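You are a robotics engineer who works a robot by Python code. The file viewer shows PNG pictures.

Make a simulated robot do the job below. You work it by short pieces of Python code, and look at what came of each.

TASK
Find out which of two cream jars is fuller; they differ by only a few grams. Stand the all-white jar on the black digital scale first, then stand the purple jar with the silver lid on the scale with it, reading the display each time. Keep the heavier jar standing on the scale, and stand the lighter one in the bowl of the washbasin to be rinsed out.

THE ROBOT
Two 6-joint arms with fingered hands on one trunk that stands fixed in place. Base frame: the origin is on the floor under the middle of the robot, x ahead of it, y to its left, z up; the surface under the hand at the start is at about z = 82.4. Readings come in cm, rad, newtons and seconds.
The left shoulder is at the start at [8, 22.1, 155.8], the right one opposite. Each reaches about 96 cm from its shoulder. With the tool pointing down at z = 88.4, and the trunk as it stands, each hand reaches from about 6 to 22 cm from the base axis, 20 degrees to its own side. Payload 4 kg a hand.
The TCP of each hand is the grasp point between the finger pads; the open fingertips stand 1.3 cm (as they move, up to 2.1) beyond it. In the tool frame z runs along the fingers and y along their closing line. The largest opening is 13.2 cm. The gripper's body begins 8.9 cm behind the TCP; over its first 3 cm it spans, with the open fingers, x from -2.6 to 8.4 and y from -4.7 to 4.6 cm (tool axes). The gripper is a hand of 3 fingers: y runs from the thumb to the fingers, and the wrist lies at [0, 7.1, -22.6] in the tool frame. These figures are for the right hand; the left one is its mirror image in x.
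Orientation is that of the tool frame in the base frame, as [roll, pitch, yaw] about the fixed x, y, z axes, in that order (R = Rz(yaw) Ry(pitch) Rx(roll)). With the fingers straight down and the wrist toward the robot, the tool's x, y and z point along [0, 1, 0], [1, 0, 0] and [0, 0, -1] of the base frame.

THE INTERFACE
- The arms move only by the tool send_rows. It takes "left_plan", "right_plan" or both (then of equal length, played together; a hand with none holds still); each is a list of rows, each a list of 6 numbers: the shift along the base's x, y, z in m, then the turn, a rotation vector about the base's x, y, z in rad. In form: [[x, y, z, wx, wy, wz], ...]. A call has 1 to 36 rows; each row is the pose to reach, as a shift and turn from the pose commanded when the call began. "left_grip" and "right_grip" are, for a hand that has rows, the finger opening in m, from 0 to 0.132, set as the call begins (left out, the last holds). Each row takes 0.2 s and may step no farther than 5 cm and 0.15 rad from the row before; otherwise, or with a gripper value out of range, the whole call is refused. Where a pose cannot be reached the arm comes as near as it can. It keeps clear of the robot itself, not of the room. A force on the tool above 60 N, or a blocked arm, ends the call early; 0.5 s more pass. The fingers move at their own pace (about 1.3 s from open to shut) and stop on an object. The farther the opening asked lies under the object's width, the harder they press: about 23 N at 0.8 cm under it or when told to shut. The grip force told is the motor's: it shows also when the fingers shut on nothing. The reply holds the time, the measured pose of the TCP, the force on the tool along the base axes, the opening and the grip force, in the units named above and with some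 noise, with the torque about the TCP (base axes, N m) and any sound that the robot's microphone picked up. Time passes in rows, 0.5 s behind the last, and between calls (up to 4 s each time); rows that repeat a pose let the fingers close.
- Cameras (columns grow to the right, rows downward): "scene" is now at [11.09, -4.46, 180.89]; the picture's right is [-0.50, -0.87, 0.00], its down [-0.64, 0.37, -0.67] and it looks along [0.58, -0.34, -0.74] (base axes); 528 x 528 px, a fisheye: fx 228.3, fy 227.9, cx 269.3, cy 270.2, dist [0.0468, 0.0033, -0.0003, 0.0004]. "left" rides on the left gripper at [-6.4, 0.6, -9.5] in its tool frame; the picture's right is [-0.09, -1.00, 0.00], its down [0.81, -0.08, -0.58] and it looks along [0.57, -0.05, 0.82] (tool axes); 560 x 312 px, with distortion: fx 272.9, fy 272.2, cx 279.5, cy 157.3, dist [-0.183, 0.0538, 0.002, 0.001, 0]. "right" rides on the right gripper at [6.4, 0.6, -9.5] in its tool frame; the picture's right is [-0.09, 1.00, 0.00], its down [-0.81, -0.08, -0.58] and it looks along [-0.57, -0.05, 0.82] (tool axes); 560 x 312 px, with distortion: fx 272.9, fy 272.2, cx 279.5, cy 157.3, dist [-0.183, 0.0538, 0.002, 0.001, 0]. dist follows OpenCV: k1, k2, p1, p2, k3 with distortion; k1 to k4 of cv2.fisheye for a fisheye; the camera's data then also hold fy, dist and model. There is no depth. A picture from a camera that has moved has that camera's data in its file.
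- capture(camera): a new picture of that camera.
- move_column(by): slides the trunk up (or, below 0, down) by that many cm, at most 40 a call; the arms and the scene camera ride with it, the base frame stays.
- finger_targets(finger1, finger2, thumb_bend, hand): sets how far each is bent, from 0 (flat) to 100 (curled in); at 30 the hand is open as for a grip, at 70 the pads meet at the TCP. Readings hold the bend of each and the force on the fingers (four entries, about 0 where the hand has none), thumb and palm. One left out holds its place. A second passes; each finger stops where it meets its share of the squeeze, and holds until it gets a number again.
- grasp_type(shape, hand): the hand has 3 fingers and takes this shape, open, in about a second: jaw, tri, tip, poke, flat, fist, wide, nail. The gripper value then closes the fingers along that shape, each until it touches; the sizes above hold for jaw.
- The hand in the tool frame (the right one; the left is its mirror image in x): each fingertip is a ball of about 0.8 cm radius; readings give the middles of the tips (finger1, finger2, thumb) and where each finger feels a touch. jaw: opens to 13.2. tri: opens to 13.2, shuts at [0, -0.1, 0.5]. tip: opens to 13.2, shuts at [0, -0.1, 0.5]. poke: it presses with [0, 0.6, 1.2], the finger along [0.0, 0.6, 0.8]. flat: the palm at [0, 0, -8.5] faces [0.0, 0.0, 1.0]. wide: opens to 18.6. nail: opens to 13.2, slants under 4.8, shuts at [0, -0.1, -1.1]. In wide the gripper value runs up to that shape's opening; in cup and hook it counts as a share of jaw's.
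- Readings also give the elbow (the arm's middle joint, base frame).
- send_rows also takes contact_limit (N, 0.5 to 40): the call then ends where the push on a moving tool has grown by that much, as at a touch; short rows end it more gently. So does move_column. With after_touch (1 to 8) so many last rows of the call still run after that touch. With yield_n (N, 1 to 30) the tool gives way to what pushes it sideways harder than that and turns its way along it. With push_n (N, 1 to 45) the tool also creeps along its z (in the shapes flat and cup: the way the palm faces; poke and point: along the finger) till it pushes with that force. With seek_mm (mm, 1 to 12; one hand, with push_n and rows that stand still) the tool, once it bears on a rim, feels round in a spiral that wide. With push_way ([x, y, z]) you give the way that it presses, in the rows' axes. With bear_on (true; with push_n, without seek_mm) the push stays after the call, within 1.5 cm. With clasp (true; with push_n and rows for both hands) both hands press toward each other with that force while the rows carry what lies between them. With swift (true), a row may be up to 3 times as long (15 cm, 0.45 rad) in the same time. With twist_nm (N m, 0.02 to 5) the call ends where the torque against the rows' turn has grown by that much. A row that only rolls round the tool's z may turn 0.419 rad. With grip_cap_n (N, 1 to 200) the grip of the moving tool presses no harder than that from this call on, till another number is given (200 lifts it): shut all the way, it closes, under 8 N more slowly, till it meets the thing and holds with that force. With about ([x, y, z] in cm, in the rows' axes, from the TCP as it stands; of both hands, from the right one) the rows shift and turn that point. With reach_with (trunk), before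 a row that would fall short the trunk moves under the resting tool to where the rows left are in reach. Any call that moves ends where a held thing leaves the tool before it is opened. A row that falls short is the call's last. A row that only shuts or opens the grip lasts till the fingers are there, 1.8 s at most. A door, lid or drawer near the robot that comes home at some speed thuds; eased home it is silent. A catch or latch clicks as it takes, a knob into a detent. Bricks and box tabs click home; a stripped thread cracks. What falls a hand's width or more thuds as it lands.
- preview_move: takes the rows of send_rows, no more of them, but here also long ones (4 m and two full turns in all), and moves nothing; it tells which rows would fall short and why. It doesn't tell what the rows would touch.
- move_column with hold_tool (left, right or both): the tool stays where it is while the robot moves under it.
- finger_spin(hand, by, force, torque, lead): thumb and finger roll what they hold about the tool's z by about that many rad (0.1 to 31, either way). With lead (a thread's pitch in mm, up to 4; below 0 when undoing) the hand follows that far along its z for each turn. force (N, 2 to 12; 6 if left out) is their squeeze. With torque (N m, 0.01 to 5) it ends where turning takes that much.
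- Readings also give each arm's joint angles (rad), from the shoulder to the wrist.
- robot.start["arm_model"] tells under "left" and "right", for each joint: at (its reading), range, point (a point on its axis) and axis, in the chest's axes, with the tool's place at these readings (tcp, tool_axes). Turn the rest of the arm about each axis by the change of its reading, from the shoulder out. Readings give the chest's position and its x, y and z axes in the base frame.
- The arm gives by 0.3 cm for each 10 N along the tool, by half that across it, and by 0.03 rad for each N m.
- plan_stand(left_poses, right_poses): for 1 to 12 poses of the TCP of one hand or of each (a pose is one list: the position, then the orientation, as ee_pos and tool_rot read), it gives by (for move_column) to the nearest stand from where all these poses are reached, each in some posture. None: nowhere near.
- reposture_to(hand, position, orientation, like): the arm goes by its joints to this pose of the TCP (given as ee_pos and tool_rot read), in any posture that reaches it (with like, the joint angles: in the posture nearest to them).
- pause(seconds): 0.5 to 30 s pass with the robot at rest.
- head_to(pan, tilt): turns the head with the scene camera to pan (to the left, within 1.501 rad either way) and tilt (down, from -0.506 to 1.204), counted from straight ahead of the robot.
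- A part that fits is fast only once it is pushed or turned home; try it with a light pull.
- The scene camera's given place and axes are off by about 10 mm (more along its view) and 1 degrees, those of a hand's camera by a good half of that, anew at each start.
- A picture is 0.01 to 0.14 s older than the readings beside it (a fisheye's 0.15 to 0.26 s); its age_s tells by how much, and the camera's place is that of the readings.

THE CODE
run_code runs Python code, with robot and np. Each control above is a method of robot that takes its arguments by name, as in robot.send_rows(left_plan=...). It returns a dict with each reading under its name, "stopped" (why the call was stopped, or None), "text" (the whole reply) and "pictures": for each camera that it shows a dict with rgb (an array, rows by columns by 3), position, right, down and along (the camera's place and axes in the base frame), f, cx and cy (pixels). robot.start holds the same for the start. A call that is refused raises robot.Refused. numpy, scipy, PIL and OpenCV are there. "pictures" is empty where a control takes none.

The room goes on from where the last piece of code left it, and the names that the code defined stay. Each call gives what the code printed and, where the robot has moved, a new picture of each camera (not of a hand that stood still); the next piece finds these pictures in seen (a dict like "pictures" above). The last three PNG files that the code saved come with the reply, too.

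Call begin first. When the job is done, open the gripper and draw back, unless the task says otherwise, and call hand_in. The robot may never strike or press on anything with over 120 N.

Request:
begin()

```text
The code runs in /workdir/runs/start0.
time_s: 0.0
left_ee_pos: [36.89, 22.1, 94.49]
left_tool_rot: [2.643, -0.001, 1.571]
left_wrist_force: [-0.2, 0.3, -0.1]
left_moment: [-0.01, -0.05, -0.01]
left_grip_width: 13.17
left_grasp_force: 0.1
left_shape: jaw
left_bend: [30.0, 30.0, 30.0]
left_finger forces: [0.1, 0.0, 0.1, 0.1, 0.0, 0.0]
left_fingertips: [[-1.24, 7.39, 0.52], [1.26, 7.47, 0.51], [0.04, -7.53, 0.41]]
left_joint angles: [0.0, -0.375, 0.0, 2.002, 0.0, -1.824, 0.0]
left_elbow: [-1.88, 22.21, 119.65]
right_ee_pos: [60.02, -22.05, 94.31]
right_tool_rot: [-3.141, 0.0, 1.569]
right_wrist_force: [0.2, -0.3, 0.6]
right_moment: [0.01, -0.01, 0.01]
right_grip_width: 13.19
right_grasp_force: 0.0
right_shape: jaw
right_bend: [30.0, 30.0, 30.0]
right_finger forces: [0.1, 0.1, 0.1, 0.0, 0.1, 0.0]
right_fingertips: [[1.19, 7.39, 0.5], [-1.2, 7.44, 0.54], [0.03, -7.5, 0.4]]
right_joint angles: [0.0, 0.684, 0.0, 0.634, 0.0, -2.016, 0.0]
right_elbow: [34.76, -21.95, 129.14]
trunk travel left (down, up): [-81.1, 2.9]
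chest position: [0.26, -0.05, 155.92]
chest axes: [[1.0, 0.0, -0.0021], [0.0, 1.0, 0.0], [0.0021, 0.0, 1.0]]
head pan, tilt: [-0.524, 0.836]
at 0 s; pictures: scene, right, left
```

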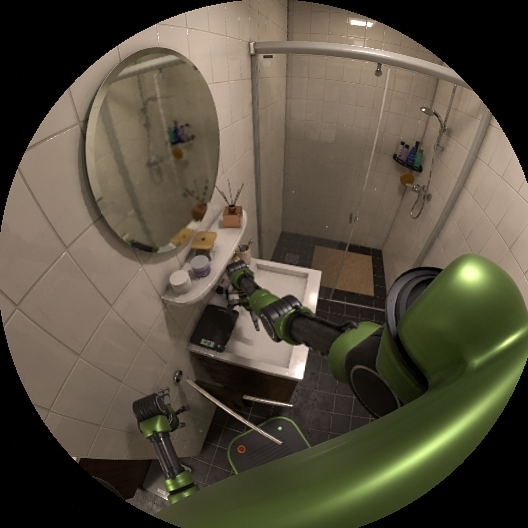

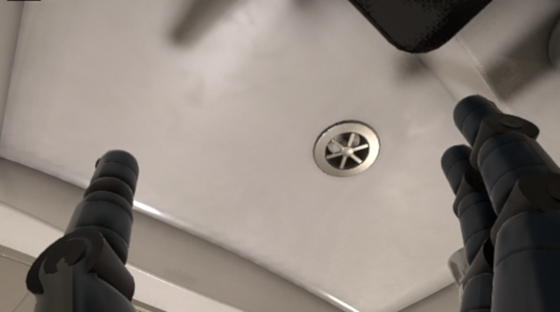

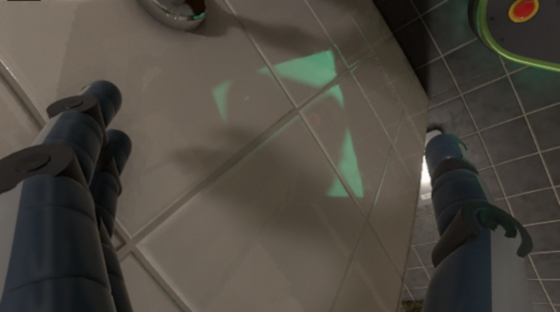

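```python
import numpy as np, cv2, json
from PIL import Image
s=robot.start
print(s.keys())
for k,v in s['pictures'].items():
    print(k,{a:(b if a!='rgb' else b.shape) for a,b in v.items()})
print(s['arm_model'])
def zoom(p,box,sc,name):
    im=Image.fromarray(p['rgb'] if isinstance(p,dict) else p).crop(box)
    im=im.resize((int(im.width*sc),int(im.height*sc)),Image.BICUBIC)
    im.save(name)
zoom(s['pictures']['scene'],(140,170,340,400),5,'z.png')
```

```text
dict_keys(['stopped', 'text', 'time_s', 'left_ee_pos', 'left_tool_rot', 'left_wrist_force', 'left_moment', 'left_grip_width', 'left_grasp_force', 'left_shape', 'left_bend', 'left_finger forces', 'left_fingertips', 'left_joint angles', 'left_elbow', 'right_ee_pos', 'right_tool_rot', 'right_wrist_force', 'right_moment', 'right_grip_width', 'right_grasp_force', 'right_shape', 'right_bend', 'right_finger forces', 'right_fingertips', 'right_joint angles', 'right_elbow', 'trunk travel left (down, up)', 'chest position', 'chest axes', 'head pan, tilt', 'pictures', 'arm_model'])
scene {'position': array([ 11.09,  -4.46, 180.89]), 'right': array([-0.5007, -0.8656,  0.0011]), 'down': array([-0.6436,  0.3714, -0.6692]), 'along': array([ 0.5789, -0.3357, -0.7431]), 'f': 228.3, 'cx': 269.3, 'cy': 270.2, 'fy': 227.9, 'dist': array([ 0.0468,  0.0033, -0.0003,  0.0004]), 'model': 'fisheye', 'age_s': 0.193, 'rgb': (528, 528, 3)}
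right {'position': array([ 60.58, -15.87, 103.85]), 'right': array([ 0.9958, -0.0918, -0.0013]), 'down': array([-0.0743, -0.8145,  0.5754]), 'along': array([-0.0538, -0.5729, -0.8178]), 'f': 272.9, 'cx': 279.5, 'cy': 157.3, 'fy': 272.2, 'dist': array([-0.183 ,  0.0538,  0.002 ,  0.001 ,  0.    ]), 'model': 'radial', 'age_s': 0.103, 'rgb': (312, 560, 3)}
left {'position': array([ 32.99,  15.61, 103.11]), 'right': array([-0.874 , -0.0927, -0.477 ]), 'down': array([-0.342 ,  0.8148,  0.4682]), 'along': array([ 0.3452,  0.5723, -0.7438]), 'f': 272.9, 'cx': 279.5, 'cy': 157.3, 'fy': 272.2, 'dist': array([-0.183 ,  0.0538,  0.002 ,  0.001 ,  0.    ]), 'model': 'radial', 'age_s': 0.1, 'rgb': (312, 560, 3)}
{'left': {'at': [-0.00017, -0.37525, 0.0, 2.00242, -0.00035, -1.82352, -0.00017], 'range': [[-1.8675, 1.8675], [-1.15192, 2.16421], [0.0, 0.0], [0.03491, 2.56563], [-2.86234, 2.86234], [-2.00713, 2.00713], [-3.00197, 3.00197]], 'point': [[7.64, 22.09, 10.39], [7.67, 22.09, 0.03], [3.57, 22.09, -10.45], [-2.47, 22.09, -36.27], [8.68, 22.09, -39.42], [31.9, 22.08, -38.06], [30.55, 22.08, -44.93]], 'axis': [[-0.0021, 0.0, 1.0], [-0.0003, -1.0, 0.0], [0.0, 0.0, 0.0], [-0.0003, -1.0, 0.0], [-0.9983, 0.0002, -0.0586], [-0.0002, -1.0, -0.0003], [0.193, -0.0003, 0.9812]], 'slides': [False, False, False, False, False, False, False], 'tcp': [36.6, 22.08, -61.23], 'tool_axes': [[0.0004, 1.0, 0.0002], [0.8757, -0.0005, 0.4829], [0.4829, 0.0, -0.8757]]}, 'right': {'at': [0.0, 0.68487, 0.0, 0.6339, -0.00017, -2.01603, 0.0], 'range': [[-1.8675, 1.8675], [-1.15192, 2.16421], [0.0, 0.0], [0.03491, 2.56563], [-2.86234, 2.86234], [-2.00713, 2.00713], [-3.00197, 3.00197]], 'point': [[7.64, -22.08, 10.39], [7.67, -22.08, 0.03], [14.8, -22.08, -8.67], [34.38, -22.08, -26.55], [44.05, -22.08, -32.94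], [66.58, -22.08, -38.69], [62.1, -22.08, -44.07]], 'axis': [[0.0021, 0.0, -1.0], [0.0, -1.0, 0.0], [0.0, 0.0, 0.0], [0.0, -1.0, 0.0], [0.9689, 0.0, -0.2473], [0.0, -1.0, 0.0001], [-0.6404, -0.0001, -0.768]], 'slides': [False, False, False, False, False, False, False], 'tcp': [59.58, -22.08, -61.27], 'tool_axes': [[0.0, 1.0, -0.0001], [1.0, 0.0, 0.0031], [0.0031, -0.0001, -1.0]]}}
at 0 s; pictures: z.png
```

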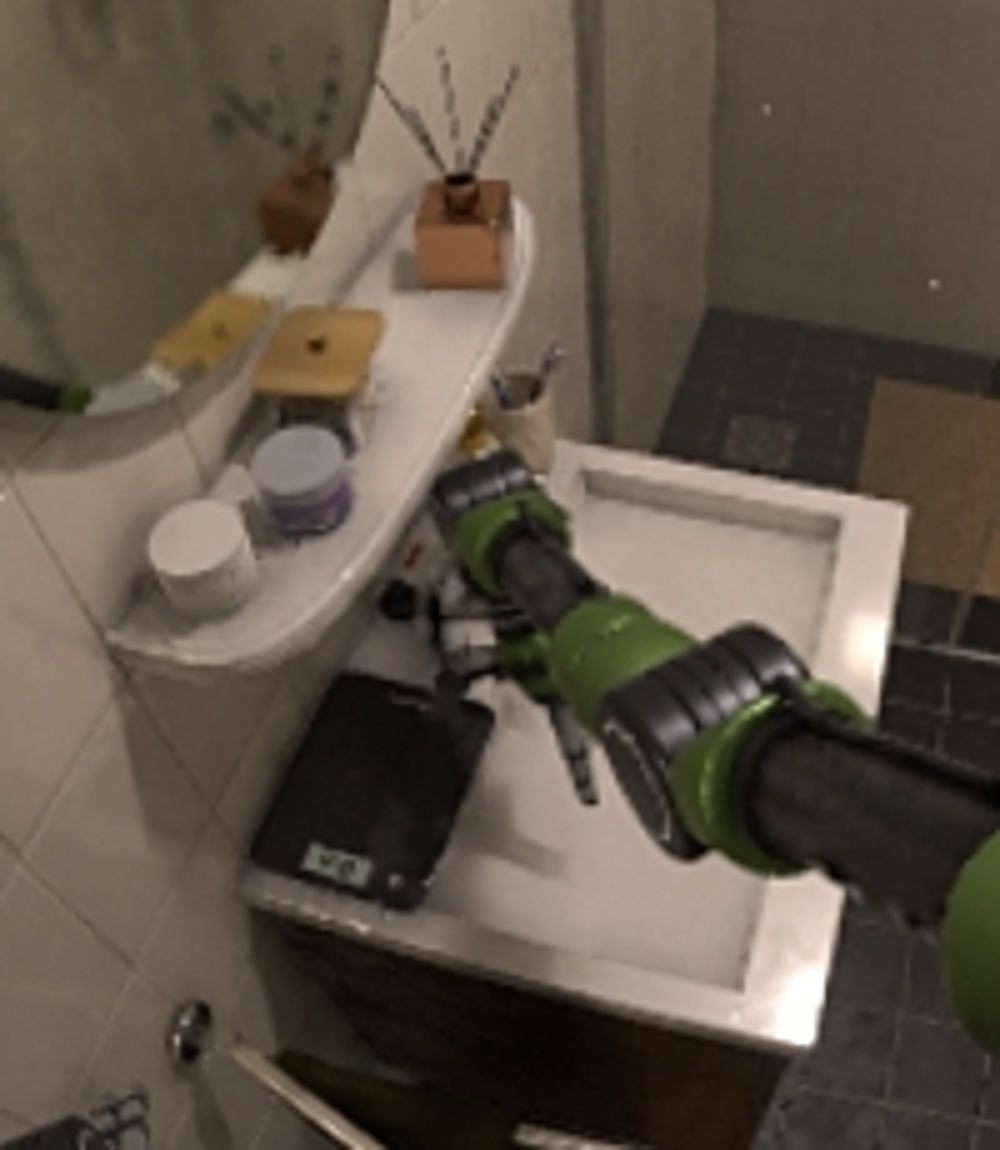

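```python
from scipy.spatial.transform import Rotation as Rot
np.set_printoptions(precision=2,suppress=True,linewidth=150)
def Kof(p): return np.array([[p['f'],0,p['cx']],[0,p['fy'],p['cy']],[0,0,1.]])
def Rof(p): return np.stack([p['right'],p['down'],p['along']],1)
def ray(p,u,v):
    pt=np.array([[[u,v]]],float)
    if p['model']=='fisheye':
        x=(u-p['cx'])/p['f'];y=(v-p['cy'])/p['fy'];td=np.hypot(x,y);t=td;k=p['dist']
        for i in range(30):
            t=td/(1+k[0]*t**2+k[1]*t**4+k[2]*t**6+k[3]*t**8)
        d=np.array([np.sin(t)*x/td,np.sin(t)*y/td,np.cos(t)])
    else:
        n=cv2.undistortPointsIter(pt,Kof(p),np.array(p['dist'],float),None,None,(3,100,1e-9))[0,0]
        d=np.array([n[0],n[1],1]);d/=np.linalg.norm(d)
    return Rof(p)@d
def onz(p,u,v,z):
    d=ray(p,u,v);t=(z-p['position'][2])/d[2];return p['position']+t*d
def proj(p,X):
    X=np.atleast_2d(np.array(X,float));c=(X-p['position'])@Rof(p)
    if p['model']=='fisheye':
        r=np.hypot(c[:,0],c[:,1]);t=np.arctan2(r,c[:,2]);k=p['dist']
        td=t*(1+k[0]*t**2+k[1]*t**4+k[2]*t**6+k[3]*t**8)
        return np.stack([p['cx']+p['f']*td*c[:,0]/r,p['cy']+p['fy']*td*c[:,1]/r],1)
    return cv2.projectPoints(c.reshape(-1,1,3),np.zeros(3),np.zeros(3),Kof(p),np.array(p['dist'],float))[0][:,0]
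def tri(obs):
    A=np.zeros((3,3));b=np.zeros(3)
    for p,u,v in obs:
        d=ray(p,u,v);M=np.eye(3)-np.outer(d,d);A+=M;b+=M@p['position']
    X=np.linalg.solve(A,b)
    return X,[np.round(proj(p,X)[0]-[u,v],1) for p,u,v in obs]
S0=s['pictures']['scene'];R0=s['pictures']['right'];L0=s['pictures']['left']
def zz(u,v): return 140+(u+.5)/5-.5,170+(v+.5)/5-.5
for n,(u,v),z in [('basin near-front',(810,1045),88),('basin far-front',(905,505),88),('basin near-wall',(245,895),88),('scale a',(250,855),90),('scale b',(415,905),90),('scale c',(495,710),90),('scale d',(340,675),90),('white',(198,540),125),('purple',(298,460),125),('shelf end',(110,635),118),('shelf end2',(515,195),118)]:
    print(n,onz(S0,*zz(u,v),z))
print(tri([(S0,*zz(490,712)),(R0,420,50)]))
print(onz(R0,347,148,82.4), proj(S0,onz(R0,347,148,82.4)))
print(tri([(S0,177,377),(L0,172,5)]))
```

```text
basin near-front [ 25.9  -28.19  88.  ]
basin far-front [ 68.97 -70.93  88.  ]
basin near-wall [60.87  7.8  88.  ]
scale a [63.25  5.82 90.  ]
scale b [52.17 -5.57 90.  ]
scale c [ 66.53 -20.1   90.  ]
scale d [77.4  -8.48 90.  ]
white [ 66.81  -1.93 125.  ]
purple [ 70.44 -10.44 125.  ]
shelf end [ 68.31   6.84 118.  ]
shelf end2 [103.26 -42.22 118.  ]
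(array([ 70.34, -20.78,  84.06]), [array([ 0.2, -0.4]), array([-1.5, -2.7])])
[ 65.64 -30.4   82.4 ] [[259.4  312.27]]
(array([51.24, 17.54, 86.88]), [array([-0.6,  0.1]), array([ 0.9, -3.1])])
at 0 s; pictures: none, as the robot has not moved
```

```python
AM=s['arm_model']
def fk(q,hand='right',chest=np.array([0.26,-0.05,155.92]),full=False):
    m=AM[hand];R=np.eye(3);t=np.zeros(3);pts=[]
    for i in range(7):
        a=np.array(m['axis'][i]);p=np.array(m['point'][i])
        pts.append(R@p+t)
        if np.linalg.norm(a)<.5: continue
        Ri=Rot.from_rotvec(a/np.linalg.norm(a)*(q[i]-m['at'][i])).as_matrix()
        t=R@(p-Ri@p)+t;R=R@Ri
    C=np.array(s['chest axes']).T
    P=C@(R@np.array(m['tcp'])+t)+chest;Rt=C@R@np.array(m['tool_axes']).T
    if full: return P,Rt,np.array([C@x+chest for x in pts])
    return P,Rt
print(fk(s['right_joint angles'],full=True))
from scipy.optimize import least_squares
def ik(P,R,q0,hand='right',chest=np.array([0.26,-0.05,155.92])):
    m=AM[hand];idx=[0,1,3,4,5,6];rg=np.array(m['range'])[idx]
    def mk(x): q=np.zeros(7);q[idx]=x;return q
    def f(x):
        p,r=fk(mk(x),hand,chest);return np.r_[p-P,30*Rot.from_matrix(r@R.T).as_rotvec()]
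    x0=np.clip(np.array(q0)[idx],rg[:,0]+1e-3,rg[:,1]-1e-3)
    r=least_squares(f,x0,bounds=(rg[:,0],rg[:,1]))
    return mk(r.x),np.linalg.norm(r.fun)
U=np.array([1,-1,0])/2**.5;N=np.array([-1,-1,0])/2**.5;Z=np.array([0,0,1.])
print(robot.preview_move(right_plan=[[-0.04,-0.04,0,0,0,0],[-0.08,-0.08,0,0,0,0],[-0.12,-0.12,0,0,0,0],[-0.12,-0.12,0.1,0,0,0]])['text'])
```

```text
(array([ 59.66, -22.13,  94.48]), array([[ 0.,  1.,  0.],
       [ 1., -0.,  0.],
       [ 0.,  0., -1.]]), array([[  7.92, -22.13, 166.29],
       [  7.93, -22.13, 155.93],
       [ 15.03, -22.13, 147.21],
       [ 34.56, -22.13, 129.27],
       [ 44.21, -22.13, 122.86],
       [ 66.73, -22.13, 117.04],
       [ 62.23, -22.13, 111.67]]))
right hand would fall short: row 1, 2, 3, 4 (row 1: joint 5 at its end (1 is at the shoulder); short by 5.5 cm and 0.0 rad; no clear posture reaches the last pose from here; with reach_with the robot looks for a place from which the rows are in reach)
right fingertips at the last pose, as now bent (base frame): [[55.2, -32.9, 103.9], [55.2, -35.3, 103.9], [40.3, -34.1, 104.0]]
at 0 s; pictures: scene
```

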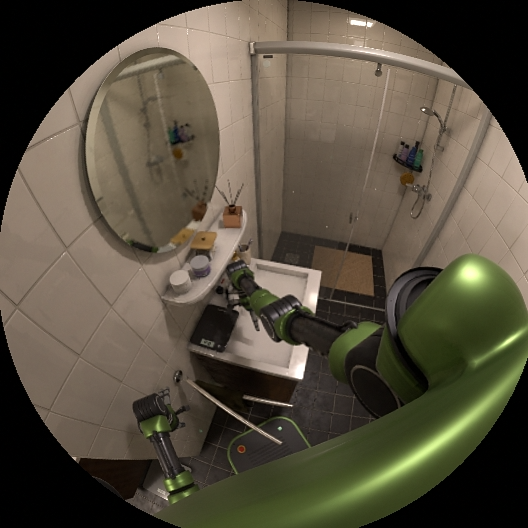

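```python
last=dict(s)
def upd(r):
    global last
    for k,v in r.items():
        if k!='pictures': last[k]=v
    return r
def curP(h='right'): return np.array(last[h+'_ee_pos'])
def curR(h='right'): return Rot.from_euler('xyz',last[h+'_tool_rot']).as_matrix()
def chest(): return np.array(last['chest position'])
def ori(head,pitch,roll=0):
    # heading deg (0=+x, left +), pitch deg below horizontal; roll 0: closing line level, camera on top
    h,p=np.radians([head,pitch])
    z=np.array([np.cos(h)*np.cos(p),np.sin(h)*np.cos(p),-np.sin(p)])
    y=np.array([np.sin(h),-np.cos(h),0]);x=np.cross(y,z)
    return np.stack([x,y,z],1)@Rot.from_euler('z',roll,degrees=True).as_matrix()
cmd={'right':(curP(),curR()),'left':(curP('left'),curR('left'))}
def mkrows(wps,h='right',step=3.0,astep=0.12,hold=0):
    P0,R0_=cmd[h];rows=[];Pa,Ra=P0,R0_;poses=[]
    for P,R in wps:
        P=np.array(P,float) if P is not None else Pa
        R=R if R is not None else Ra
        rv=Rot.from_matrix(R@Ra.T).as_rotvec()
        n=int(max(1,np.ceil(np.linalg.norm(P-Pa)/step),np.ceil(np.linalg.norm(rv)/astep)))
        for i in range(1,n+1):
            Pi=Pa+(P-Pa)*i/n;Ri=Rot.from_rotvec(rv*i/n).as_matrix()@Ra
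            rows.append(list((Pi-P0)/100)+list(Rot.from_matrix(Ri@R0_.T).as_rotvec()));poses.append((Pi,Ri))
        Pa,Ra=P,R
    for i in range(hold): rows.append(rows[-1]);poses.append(poses[-1])
    return [[float(x) for x in r] for r in rows],poses
def W(X): X=np.array(X);return np.stack([X@U,X@N,X[...,2]],-1)
def check(wps,h='right',every=3,**k):
    rows,poses=mkrows(wps,h,**k);q=last[h+'_joint angles']
    for i,(P,R) in enumerate(poses):
        q,e=ik(P,R,q,h,chest());_,_,pts=fk(q,h,chest(),True)
        if i%every==0 or i==len(poses)-1 or e>.3: print(i,'q',q,'err %.1f'%e,'tcpW',W(P),'wristW',W(pts[5]),'elbW',W(pts[3]))
    print(len(rows),robot.preview_move(**{h+'_plan':rows[:36]})['text'])
def brief(r,h='right'):
    print('t',r['time_s'],'stopped',r['stopped'],'P',r[h+'_ee_pos'],'rot',r[h+'_tool_rot'],'F',r[h+'_wrist_force'],'w',r[h+'_grip_width'],'gf',r[h+'_grasp_force'],'q',r[h+'_joint angles'],'chest',r['chest position'])
    for l in r['text'].split('\n'):
        if 'sound' in l or 'short' in l or 'heard' in l: print(l)
def go(wps,h='right',grip=None,step=3.0,astep=0.12,hold=0,**kw):
    rows,poses=mkrows(wps,h,step,astep,hold)
    assert len(rows)<=36,len(rows)
    a={h+'_plan':rows};a.update(kw)
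    if grip is not None: a[h+'_grip']=grip
    r=upd(robot.send_rows(**a));brief(r,h)
    if r['stopped'] or np.linalg.norm(curP(h)-poses[-1][0])>1.0:
        cmd[h]=(curP(h),curR(h));print('!! cmd reset to measured')
    else: cmd[h]=poses[-1]
    return r
print(curR(),ori(0,90,-90))
check([((58,-27,97),ori(0,75,-90)),((52,-33,105),ori(0,50,-90))])
```

```text
[[ 0.  1. -0.]
 [ 1. -0.  0.]
 [ 0. -0. -1.]] [[ 0.  1.  0.]
 [ 1. -0.  0.]
 [ 0.  0. -1.]]
0 q [ 0.03  0.6   0.    0.8  -0.02 -2.01 -0.03] err 1.2 tcpW [ 58.72 -25.21  95.21] wristW [ 62.87 -29.3  117.41] elbW [ 38.87  -6.61 127.08]
1 q [ 0.06  0.47  0.    1.03 -0.03 -2.01 -0.07] err 1.8 tcpW [ 59.41 -23.56  96.1 ] wristW [ 61.94 -26.   118.2 ] elbW [ 36.59  -3.54 124.31]
2 q [ 0.1   0.37  0.    1.23 -0.04 -2.01 -0.11] err 1.5 tcpW [ 60.1  -21.92  97.  ] wristW [ 60.8  -22.55 119.47] elbW [ 34.34  -0.74 122.28]
3 q [ 0.14  0.24  0.    1.47 -0.05 -2.01 -0.15] err 1.4 tcpW [ 60.1 -19.8  99. ] wristW [ 58.71 -18.4  121.56] elbW [ 31.32   2.4  120.43]
4 q [ 0.18  0.15  0.    1.66 -0.04 -2.01 -0.2 ] err 0.7 tcpW [ 60.1  -17.68 101.  ] wristW [ 56.97 -14.57 123.78] elbW [ 28.87   4.8  119.4 ]
6 q [ 0.3  -0.01  0.    1.94 -0.   -1.93 -0.3 ] err 0.0 tcpW [ 60.1  -13.44 105.  ] wristW [ 53.68  -7.01 126.83] elbW [ 24.15   8.52 118.39]
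7 right hand would fall short: row 1, 2, 3, 4, 5, 6, 7 (row 1: joint 5 at its end (1 is at the shoulder); short by 1.9 cm and 0.087 rad; another posture of the arm reaches the last pose; with reach_with the robot looks for a place from which the rows are in reach)
right fingertips at the last pose, as now bent (base frame): [[57.8, -31.8, 109.4], [57.8, -34.2, 109.5], [46.3, -33.0, 99.9]]
at 0 s; pictures: scene
```

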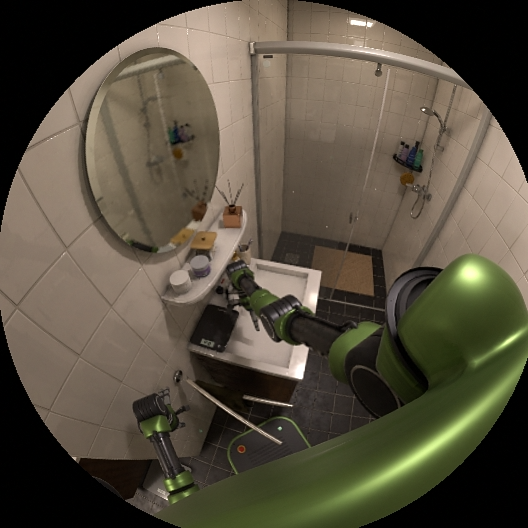

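```python
def jpath(qs,h='right',n=8):
    q0=np.array(last[h+'_joint angles']);out=[]
    for q in qs:
        q=np.array(q,float)
        for i in range(1,n+1):
            out.append(fk(q0+(q-q0)*i/n,h,chest()))
        q0=q
    return out
wp=jpath([[0.35,0.1,0,1.75,0,-1.7,0]],n=10)
check(wp,every=1,step=4.5,astep=0.14)
```

```text
0 q [ 0.04  0.63  0.    0.75 -0.   -1.98 -0.  ] err 0.0 tcpW [ 59.78 -25.88  94.18] wristW [ 63.53 -29.37 117.26] elbW [ 39.56  -7.03 127.77]
1 q [ 0.07  0.57  0.    0.86  0.   -1.95  0.  ] err 0.0 tcpW [ 61.61 -25.03  94.18] wristW [ 64.   -27.1  117.61] elbW [ 38.88  -5.27 126.35]
2 q [ 0.11  0.51  0.    0.97 -0.   -1.92 -0.  ] err 0.0 tcpW [ 63.32 -24.01  94.46] wristW [ 64.22 -24.73 118.08] elbW [ 38.03  -3.53 125.04]
3 q [ 0.14  0.45  0.    1.08 -0.   -1.89  0.  ] err 0.0 tcpW [ 64.88 -22.81  95.05] wristW [ 64.2  -22.3  118.67] elbW [ 37.02  -1.83 123.83]
4 q [ 0.17  0.39  0.    1.19  0.   -1.86  0.  ] err 0.0 tcpW [ 66.26 -21.44  95.92] wristW [ 63.93 -19.81 119.39] elbW [ 35.87  -0.18 122.74]
5 q [ 0.21  0.33  0.    1.3  -0.   -1.83 -0.  ] err 0.0 tcpW [ 67.45 -19.92  97.09] wristW [ 63.41 -17.3  120.23] elbW [ 34.56   1.41 121.75]
6 q [ 0.25  0.28  0.    1.42 -0.   -1.79 -0.  ] err 0.0 tcpW [ 68.43 -18.26  98.54] wristW [ 62.63 -14.78 121.19] elbW [ 33.12   2.92 120.89]
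7 q [ 0.28  0.22  0.    1.53 -0.   -1.76  0.  ] err 0.0 tcpW [ 69.18 -16.48 100.28] wristW [ 61.61 -12.28 122.28] elbW [ 31.56   4.34 120.14]
8 q [ 0.31  0.16  0.    1.64 -0.   -1.73  0.  ] err 0.0 tcpW [ 69.69 -14.59 102.29] wristW [ 60.34  -9.83 123.47] elbW [ 29.87   5.66 119.51]
9 q [ 0.35  0.1   0.    1.75 -0.   -1.7   0.  ] err 0.0 tcpW [ 69.94 -12.6  104.56] wristW [ 58.83  -7.44 124.78] elbW [ 28.07   6.87 119.01]
10 every row is in reach
right fingertips at the last pose, as now bent (base frame): [[63.6, -41.2, 109.9], [62.7, -43.5, 109.9], [53.8, -39.0, 98.7]]
at 0 s; pictures: scene
```

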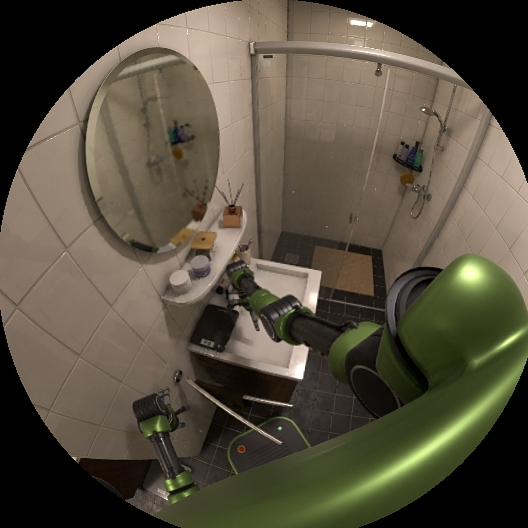

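```python
def tipsW(P,R,w=13.2):
    return W(np.array([P+R@np.array(t) for t in [[0,w/2+.8,.5],[0,-w/2-.8,.5],[6.4,.6,-9.5]]]))
wp=jpath([[0.12,0.33,0,1.25,0,-1.98,0],[0.35,0.0,0,1.9,0,-1.75,0]],n=6)
for P,R in wp: print(W(P),tipsW(P,R).round(1).tolist())
check(wp,every=2,step=4.5,astep=0.14)
```

```text
[ 58.57 -25.81  94.05] [[63.9, -31.0, 93.9], [53.3, -20.7, 93.2], [54.2, -30.5, 103.6]]
[ 59.19 -24.98  93.8 ] [[64.6, -30.0, 94.0], [53.8, -20.0, 92.6], [54.6, -29.4, 103.3]]
[ 59.69 -24.04  93.72] [[65.2, -28.9, 94.3], [54.3, -19.2, 92.1], [54.8, -28.3, 103.2]]
[ 60.07 -23.02  93.82] [[65.7, -27.8, 94.8], [54.6, -18.4, 91.9], [54.9, -27.1, 103.3]]
[ 60.33 -21.91  94.1 ] [[66.0, -26.5, 95.4], [54.9, -17.5, 91.8], [54.9, -25.8, 103.5]]
[ 60.47 -20.73  94.57] [[66.1, -25.2, 96.3], [55.0, -16.5, 91.9], [54.8, -24.4, 103.8]]
[ 61.94 -19.44  95.68] [[67.6, -23.6, 98.0], [56.5, -15.5, 92.4], [55.7, -22.8, 104.7]]
[ 63.24 -17.99  97.09] [[68.9, -21.8, 100.1], [58.0, -14.5, 93.2], [56.5, -21.2, 105.8]]
[ 64.34 -16.4   98.8 ] [[69.9, -19.8, 102.4], [59.3, -13.3, 94.4], [57.0, -19.4, 107.1]]
[ 65.22 -14.67 100.82] [[70.6, -17.7, 105.0], [60.4, -12.0, 95.9], [57.4, -17.6, 108.7]]
[ 65.87 -12.83 103.11] [[71.0, -15.4, 107.8], [61.4, -10.5, 97.7], [57.5, -15.8, 110.4]]
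[ 66.26 -10.89 105.69] [[71.0, -13.1, 110.9], [62.2, -9.0, 99.8], [57.5, -13.9, 112.4]]
0 q [ 0.02  0.63  0.    0.73  0.   -2.01 -0.  ] err 0.0 tcpW [ 58.57 -25.81  94.05] wristW [ 62.88 -29.95 116.9 ] elbW [ 39.34  -7.34 127.81]
2 q [ 0.06  0.51  0.    0.94 -0.   -2.   -0.  ] err 0.0 tcpW [ 59.69 -24.04  93.72] wristW [ 62.42 -26.45 117.08] elbW [ 37.36  -4.24 125.  ]
4 q [ 0.1   0.39  0.    1.15 -0.   -1.99 -0.  ] err 0.0 tcpW [ 60.33 -21.91  94.1 ] wristW [ 61.34 -22.73 117.71] elbW [ 34.98  -1.18 122.68]
6 q [ 0.16  0.27  0.    1.36 -0.   -1.94 -0.  ] err 0.0 tcpW [ 61.94 -19.44  95.68] wristW [ 60.29 -18.24 119.23] elbW [ 32.46   1.93 120.88]
8 q [ 0.23  0.17  0.    1.58 -0.   -1.87  0.  ] err 0.0 tcpW [ 64.34 -16.4   98.8 ] wristW [ 58.98 -13.1  121.59] elbW [ 29.7    4.86 119.58]
10 q [ 0.31  0.06  0.    1.79 -0.   -1.79  0.  ] err 0.0 tcpW [ 65.87 -12.83 103.11] wristW [ 56.67  -8.11 124.37] elbW [ 26.46   7.37 118.71]
11 q [ 0.35  0.    0.    1.9  -0.   -1.75  0.  ] err 0.0 tcpW [ 66.26 -10.89 105.69] wristW [ 55.16  -5.73 125.91] elbW [ 24.7    8.44 118.44]
12 right hand would fall short: row 1 (row 1: joint 5 at its end (1 is at the shoulder); short by 0.9 cm and 0.035 rad; another posture of the arm reaches the last pose; with reach_with the robot looks for a place from which the rows are in reach)
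right fingertips at the last pose, as now bent (base frame): [[59.7, -39.9, 111.0], [58.9, -42.1, 111.0], [50.0, -37.6, 99.9]]
at 0 s; pictures: scene
```

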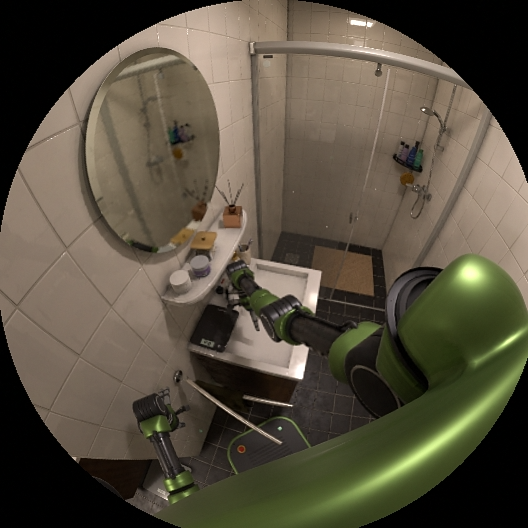

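```python
r=go([(None,None)],grip=0.05,hold=3)
wp=jpath([[0.14,0.30,0,1.28,0,-1.96,0],[0.35,0.0,0,1.9,0,-1.75,0]],n=6)
r=go(wp,step=4.5,astep=0.14,contact_limit=10)
```

```text
t 2.3 stopped None P [60.02, -22.09, 94.31] rot [-3.141, 0.0, 1.569] F [-0.4, -0.1, -0.1] w 4.96 gf 0.1 q [0.0, 0.686, 0.0, 0.63, 0.0, -2.016, 0.0] chest [0.26, -0.05, 155.92]
t 3.1 stopped None P [59.86, -22.73, 94.03] rot [3.122, -0.002, 1.559] F [0.3, 0.6, -0.6] w 4.94 gf 0.2 q [0.01, 0.654, 0.0, 0.682, -0.002, -2.014, -0.002] chest [0.24, -0.07, 155.92]
right hand out of reach, approached as far as the arm can: row 1 (row 1: joint 5 at its end (1 is at the shoulder); short by 0.7 cm and 0.035 rad)
!! cmd reset to measured
at 3 s; pictures: scene, right
```

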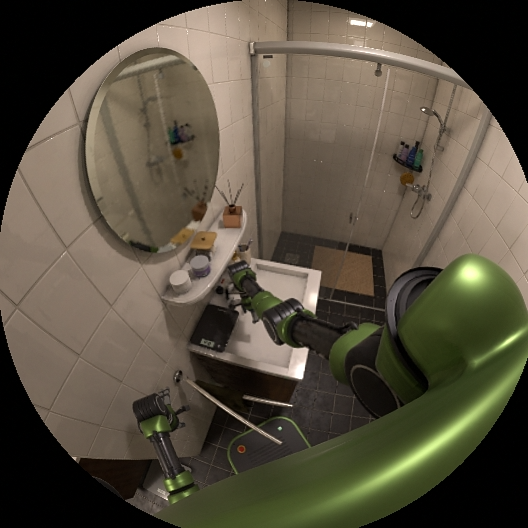

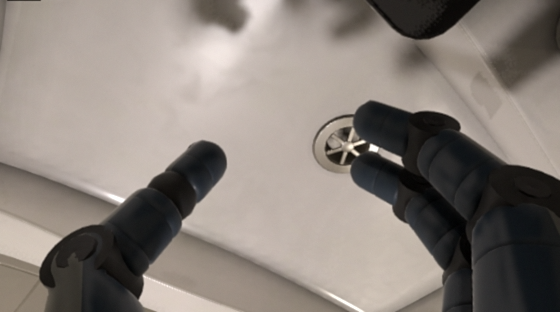

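```python
wp=jpath([[0.04,0.58,0,0.78,0,-1.93,0]],n=1)
q1=np.array([0.04,0.58,0,0.78,0,-1.93,0]);q2=np.array([0.16,0.28,0,1.28,0,-1.9,0]);q3=np.array([0.35,0.0,0,1.9,0,-1.75,0])
wp+=[fk(q1+(q2-q1)*i/5,'right',chest()) for i in range(1,6)]+[fk(q2+(q3-q2)*i/6,'right',chest()) for i in range(1,7)]
for P,R in wp[:4]: print(W(P))
t=robot.preview_move(right_plan=mkrows(wp,step=4.5,astep=.14)[0])['text'];print(t)
if 'every row' in t: r=go(wp,step=4.5,astep=0.14,contact_limit=10)
```

```text
[ 59.64 -25.37  92.51]
[ 60.25 -24.23  92.29]
[ 60.72 -23.    92.24]
[ 61.06 -21.69  92.37]
every row is in reach
right fingertips at the last pose, as now bent (base frame): [[57.2, -38.9, 107.8], [56.4, -41.1, 107.8], [52.6, -38.5, 102.9]]
t 13.7 stopped None P [54.5, -39.36, 105.66] rot [2.289, 0.001, 1.219] F [0.6, -0.4, -0.7] w 4.94 gf 0.1 q [0.356, -0.005, 0.0, 1.911, 0.0, -1.751, -0.007] chest [0.15, -0.08, 155.77]
at 14 s; pictures: scene, right
```

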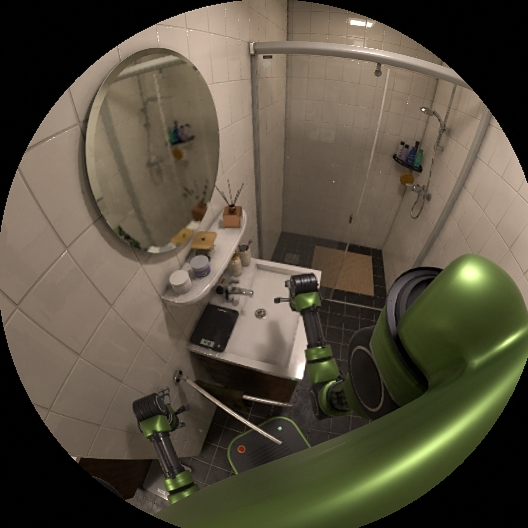

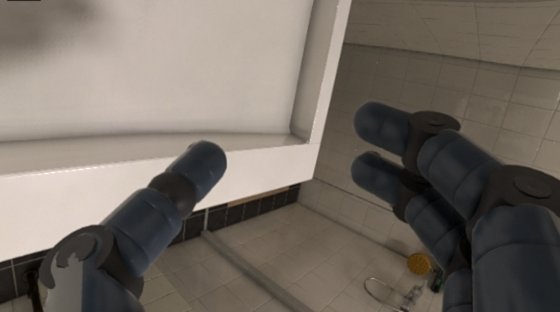

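```python
S1=seen['scene'];R1=seen['right']
zoom(S1,(150,230,330,390),6,'z.png')
def XW(u,n,z): return U*u+N*n+Z*z
check([(XW(58,-10,108),ori(-5,35,-45)),(XW(52,-14,108),ori(20,25,0))],every=2)
```

```text
0 q [ 0.38 -0.03  0.    1.95  0.1  -1.76  0.04] err 0.0 tcpW [ 64.88 -10.72 106.07] wristW [ 54.36  -4.04 126.16] elbW [ 23.58   9.12 118.19]
2 q [ 0.45 -0.11  0.    2.03  0.31 -1.75  0.12] err 0.0 tcpW [ 62.13 -10.43 106.84] wristW [ 52.56  -0.75 126.17] elbW [ 20.96  10.23 118.1 ]
4 q [ 0.53 -0.19  0.    2.09  0.51 -1.72  0.19] err 0.0 tcpW [ 59.38 -10.14 107.61] wristW [ 50.44   2.39 125.55] elbW [ 17.93  11.01 118.25]
6 q [ 0.6  -0.24  0.    2.09  0.73 -1.73  0.23] err 0.0 tcpW [ 57.   -10.67 108.  ] wristW [ 49.53   4.74 124.3 ] elbW [ 16.22  11.09 118.44]
8 q [ 0.65 -0.24  0.    2.03  0.94 -1.77  0.26] err 0.0 tcpW [ 55. -12. 108.] wristW [ 49.9    6.23 122.16] elbW [ 16.    10.85 118.47]
10 q [ 0.68 -0.25  0.    1.95  1.15 -1.8   0.29] err 0.0 tcpW [ 53.   -13.33 108.  ] wristW [ 49.92   7.23 119.24] elbW [ 15.69  10.7  118.51]
11 q [ 0.69 -0.25  0.    1.91  1.25 -1.8   0.3 ] err 0.0 tcpW [ 52. -14. 108.] wristW [ 49.77   7.52 117.53] elbW [ 15.51  10.67 118.54]
12 every row is in reach
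right fingertips at the last pose, as now bent (base frame): [[48.6, -29.5, 108.9], [47.6, -29.9, 106.7], [45.8, -23.5, 107.8]]
at 14 s; pictures: scene, z.png
```

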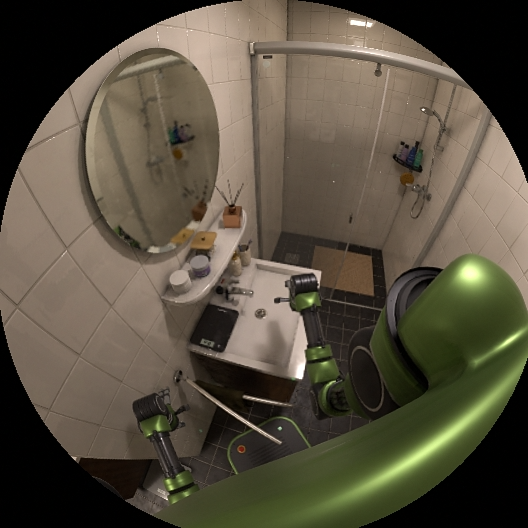

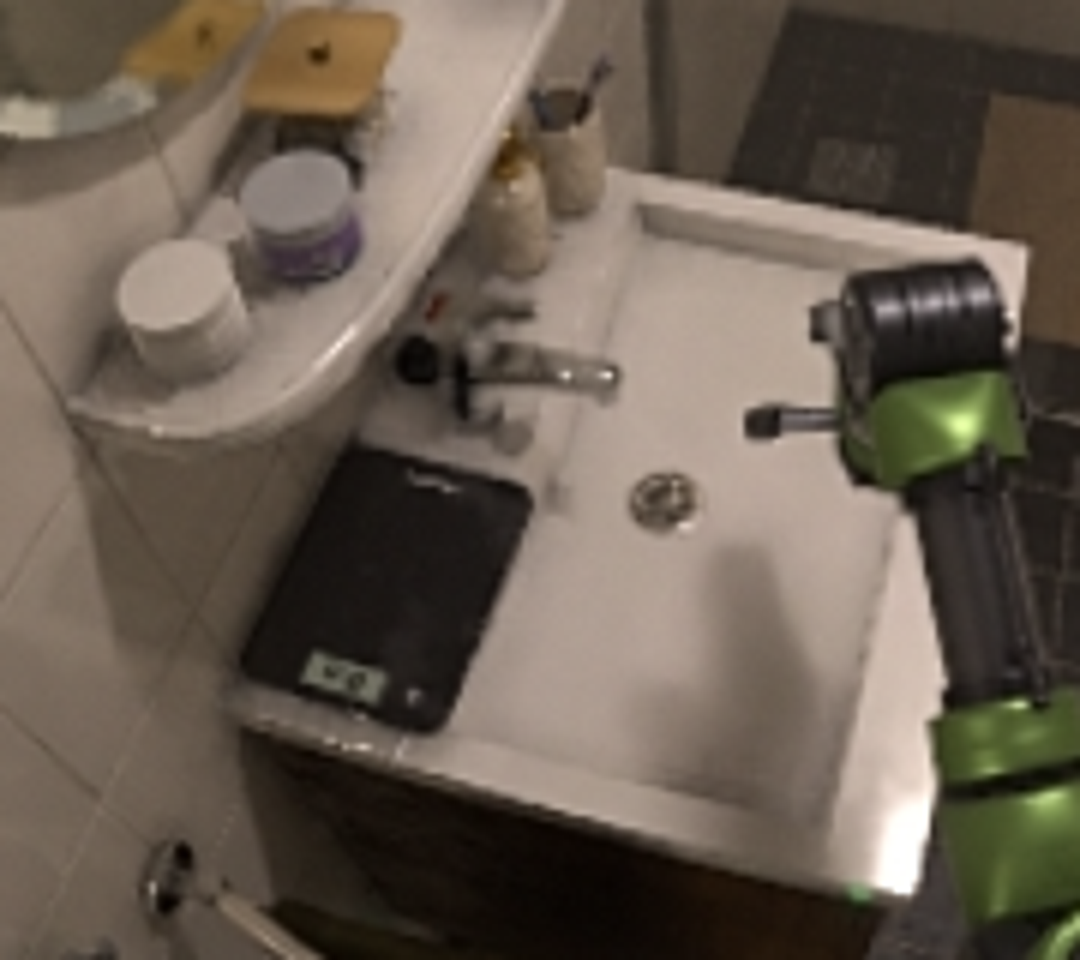

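```python
r=go([(XW(60,-13,108),ori(-5,35,-45)),(XW(53,-19,108),ori(20,22,0))],grip=0.132)
R2=r['pictures'].get('right'); print(r['pictures'].keys())
```

```text
t 17.5 stopped None P [51.0, -23.95, 108.17] rot [3.131, -1.183, 0.353] F [0.0, 0.0, 0.1] w 13.05 gf 0.1 q [0.548, -0.218, 0.0, 1.854, 1.278, -1.646, 0.297] chest [0.12, -0.06, 155.77]
dict_keys([])
at 18 s; pictures: scene, right
```

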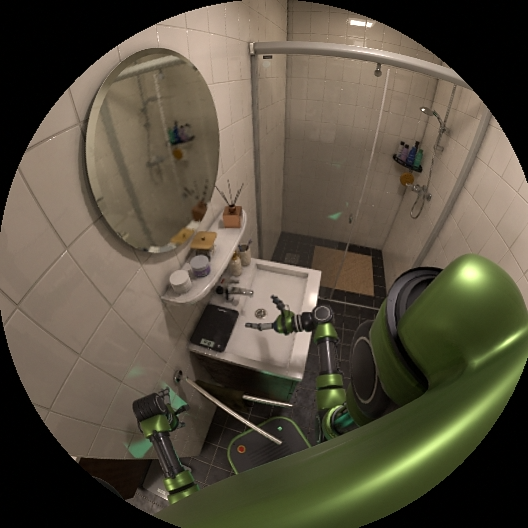

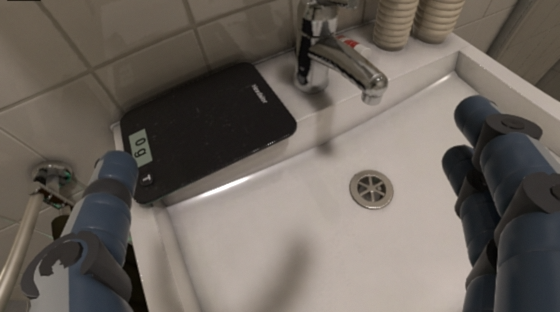

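```python
R2=seen['right'];S2=seen['scene']
zoom(R2,(90,40,330,230),4.5,'z.png')
check([(XW(53,-19,130),ori(35,10,0))],every=2)
```

```text
0 q [ 0.56 -0.2   0.    1.89  1.31 -1.7   0.33] err 0.0 tcpW [ 53.   -19.   110.75] wristW [ 51.22   3.22 118.63] elbW [ 17.69  10.95 118.27]
2 q [ 0.58 -0.15  0.    1.98  1.39 -1.8   0.41] err 0.0 tcpW [ 53.   -19.   116.25] wristW [ 52.57   3.66 122.99] elbW [ 19.21  10.56 118.16]
4 q [ 0.6  -0.09  0.    2.05  1.49 -1.88  0.51] err 0.0 tcpW [ 53.   -19.   121.75] wristW [ 53.96   3.95 127.35] elbW [ 21.39  10.11 118.1 ]
6 q [ 0.61 -0.02  0.    2.1   1.6  -1.93  0.63] err 0.0 tcpW [ 53.   -19.   127.25] wristW [ 55.39   4.09 131.72] elbW [ 24.21   9.61 118.23]
7 q [ 0.61  0.03  0.    2.12  1.66 -1.94  0.68] err 0.0 tcpW [ 53. -19. 130.] wristW [ 56.11   4.11 133.91] elbW [ 25.84   9.34 118.4 ]
8 every row is in reach
right fingertips at the last pose, as now bent (base frame): [[55.6, -29.7, 131.1], [55.3, -30.0, 128.8], [46.9, -17.6, 129.9]]
at 18 s; pictures: scene, z.png
```

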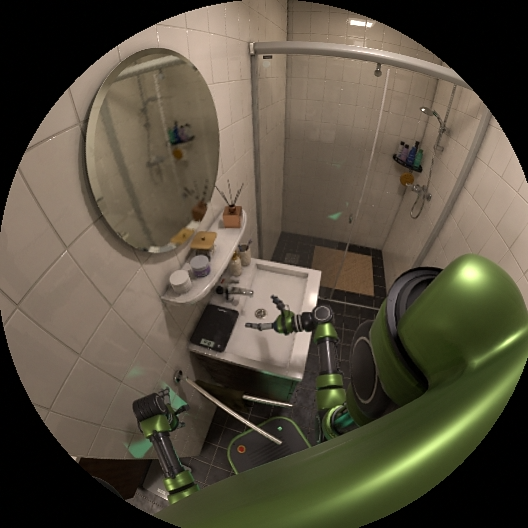

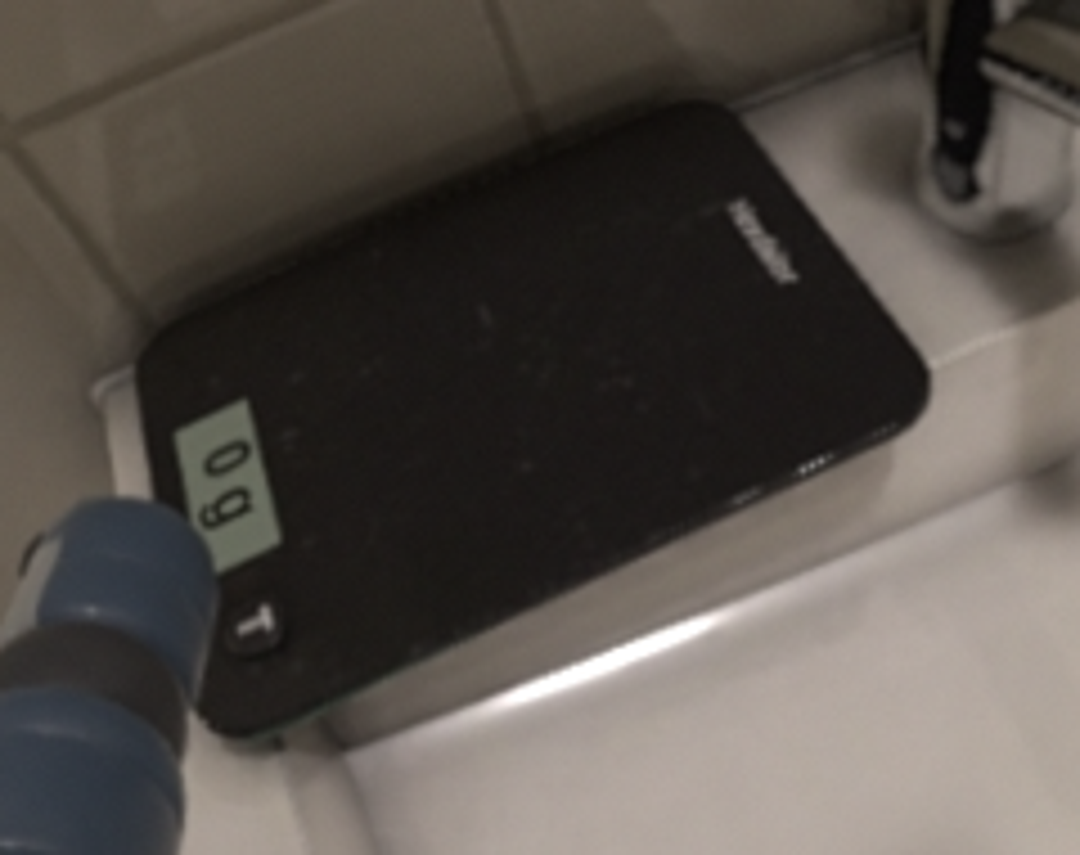

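```python
def cap(c='right'):
    r=upd(robot.capture(camera=c));return r['pictures'][c]
def save(p,name,sc=2): zoom(p,(0,0,p['rgb'].shape[1],p['rgb'].shape[0]),sc,name)
r=go([(XW(53,-19,120),ori(30,5,0))],hold=2)
R3=cap();save(R3,'a.png')
r=go([(XW(53,-21,131),ori(32,8,0))],hold=2)
R4=cap();save(R4,'b.png')
```

```text
t 19.0 stopped None P [50.78, -24.07, 120.07] rot [3.133, -1.476, 0.527] F [-0.7, 0.1, 0.4] w 13.05 gf 0.0 q [0.625, -0.138, 0.0, 1.939, 1.56, -1.852, 0.278] chest [0.13, -0.08, 155.77]
t 20.7 stopped None P [52.23, -22.56, 130.96] rot [-3.123, -1.426, 0.531] F [0.1, -0.9, 0.1] w 13.05 gf 0.0 q [0.562, -0.007, 0.0, 2.169, 1.616, -1.834, 0.677] chest [0.15, -0.09, 155.77]
at 21 s; pictures: scene, right, a.png, b.png
```

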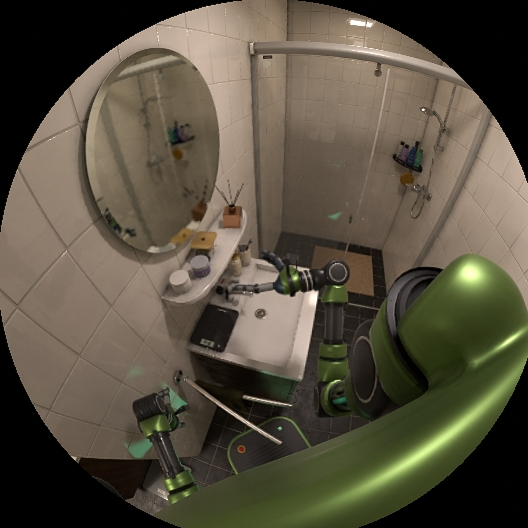

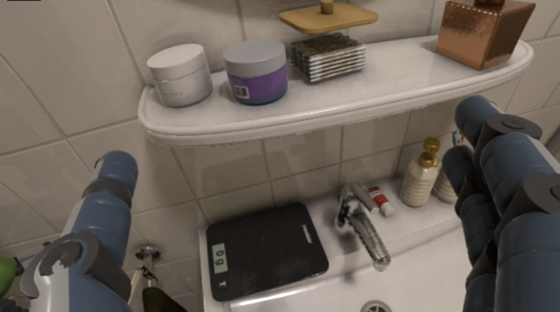

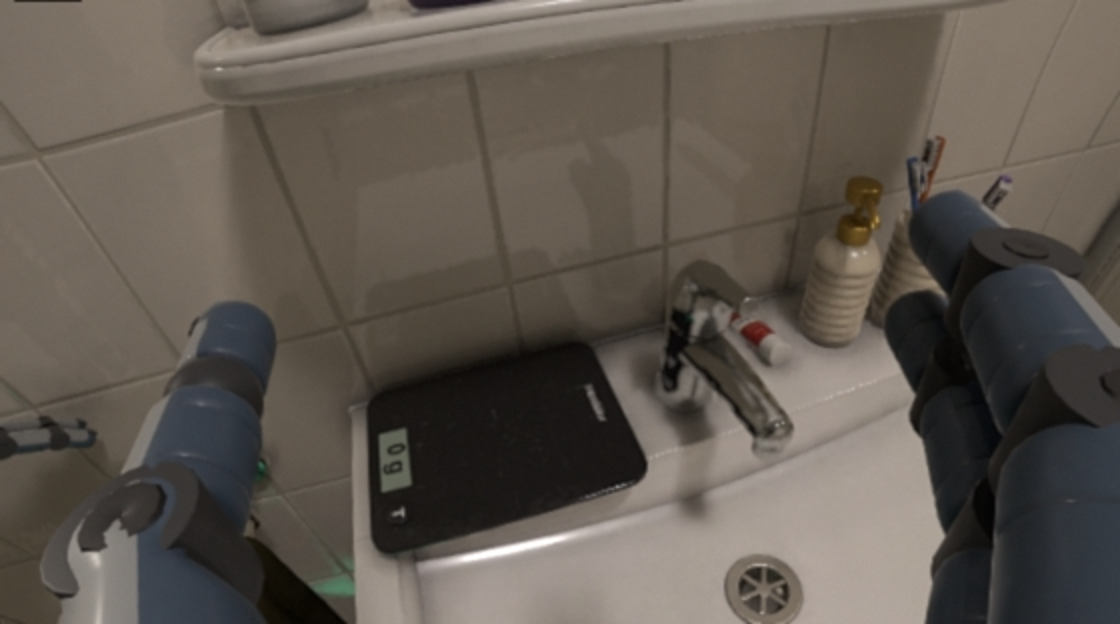

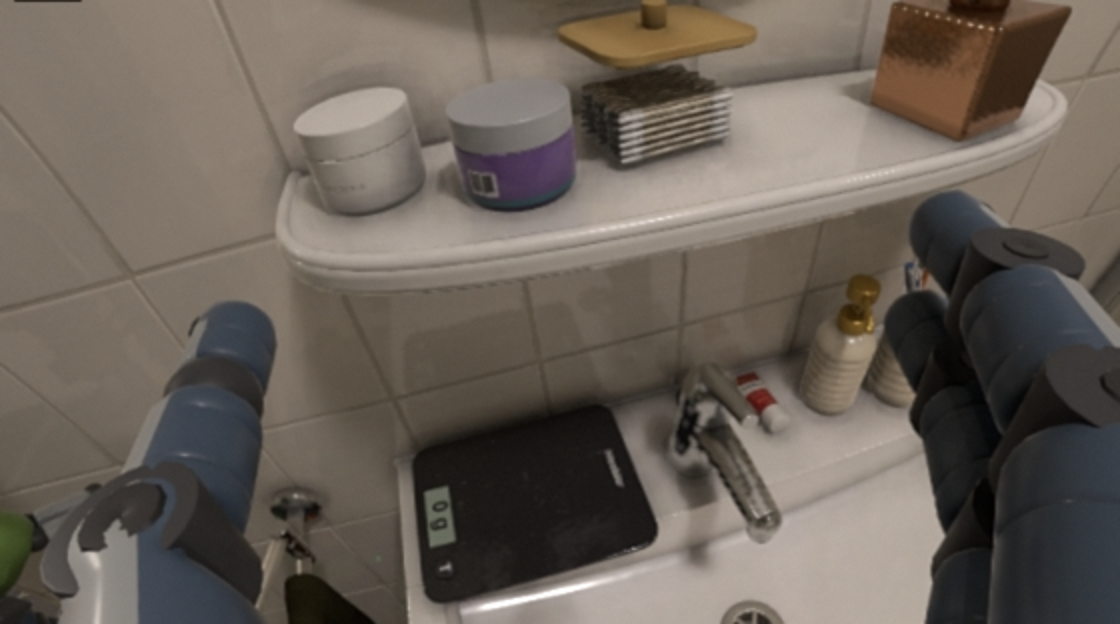

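```python
_,e=ik(XW(42,-24,133),ori(32,8,0),last['right_joint angles'],'right',chest());print(_,e)
_,e=ik(XW(48,-28,140),ori(32,20,0),last['right_joint angles'],'right',chest());print(_,e)
print(robot.preview_move(right_plan=mkrows([(XW(42,-24,133),ori(32,8,0)),(XW(48,-28,138),ori(32,20,0))])[0])['text'])
r=go([(XW(42,-24,133),ori(32,8,0))],hold=2)
R5=cap();save(R5,'a.png')
r=go([(XW(48,-28,138),ori(32,20,0))],hold=2)
R6=cap();save(R6,'b.png')
```

```text
[ 0.34 -0.22  0.    2.44  1.5  -1.66  0.74] 4.025507468864098e-14
[ 0.28  0.23  0.    2.38  1.43 -1.8   1.25] 1.7202930314483273e-14
every row is in reach
right fingertips at the last pose, as now bent (base frame): [[58.3, -20.0, 139.0], [57.6, -20.4, 136.7], [50.0, -7.6, 137.9]]
t 22.2 stopped None P [46.75, -12.61, 132.91] rot [-3.137, -1.426, 0.542] F [-0.1, -0.4, 0.2] w 13.05 gf 0.1 q [0.346, -0.229, 0.0, 2.45, 1.501, -1.658, 0.74] chest [0.13, -0.06, 155.77]
t 23.7 stopped None P [53.59, -14.1, 137.91] rot [-3.137, -1.218, 0.549] F [0.8, 0.6, 0.5] w 13.05 gf 0.1 q [0.288, 0.173, 0.0, 2.375, 1.419, -1.791, 1.192] chest [0.14, -0.06, 155.77]
at 24 s; pictures: scene, right, a.png, b.png
```

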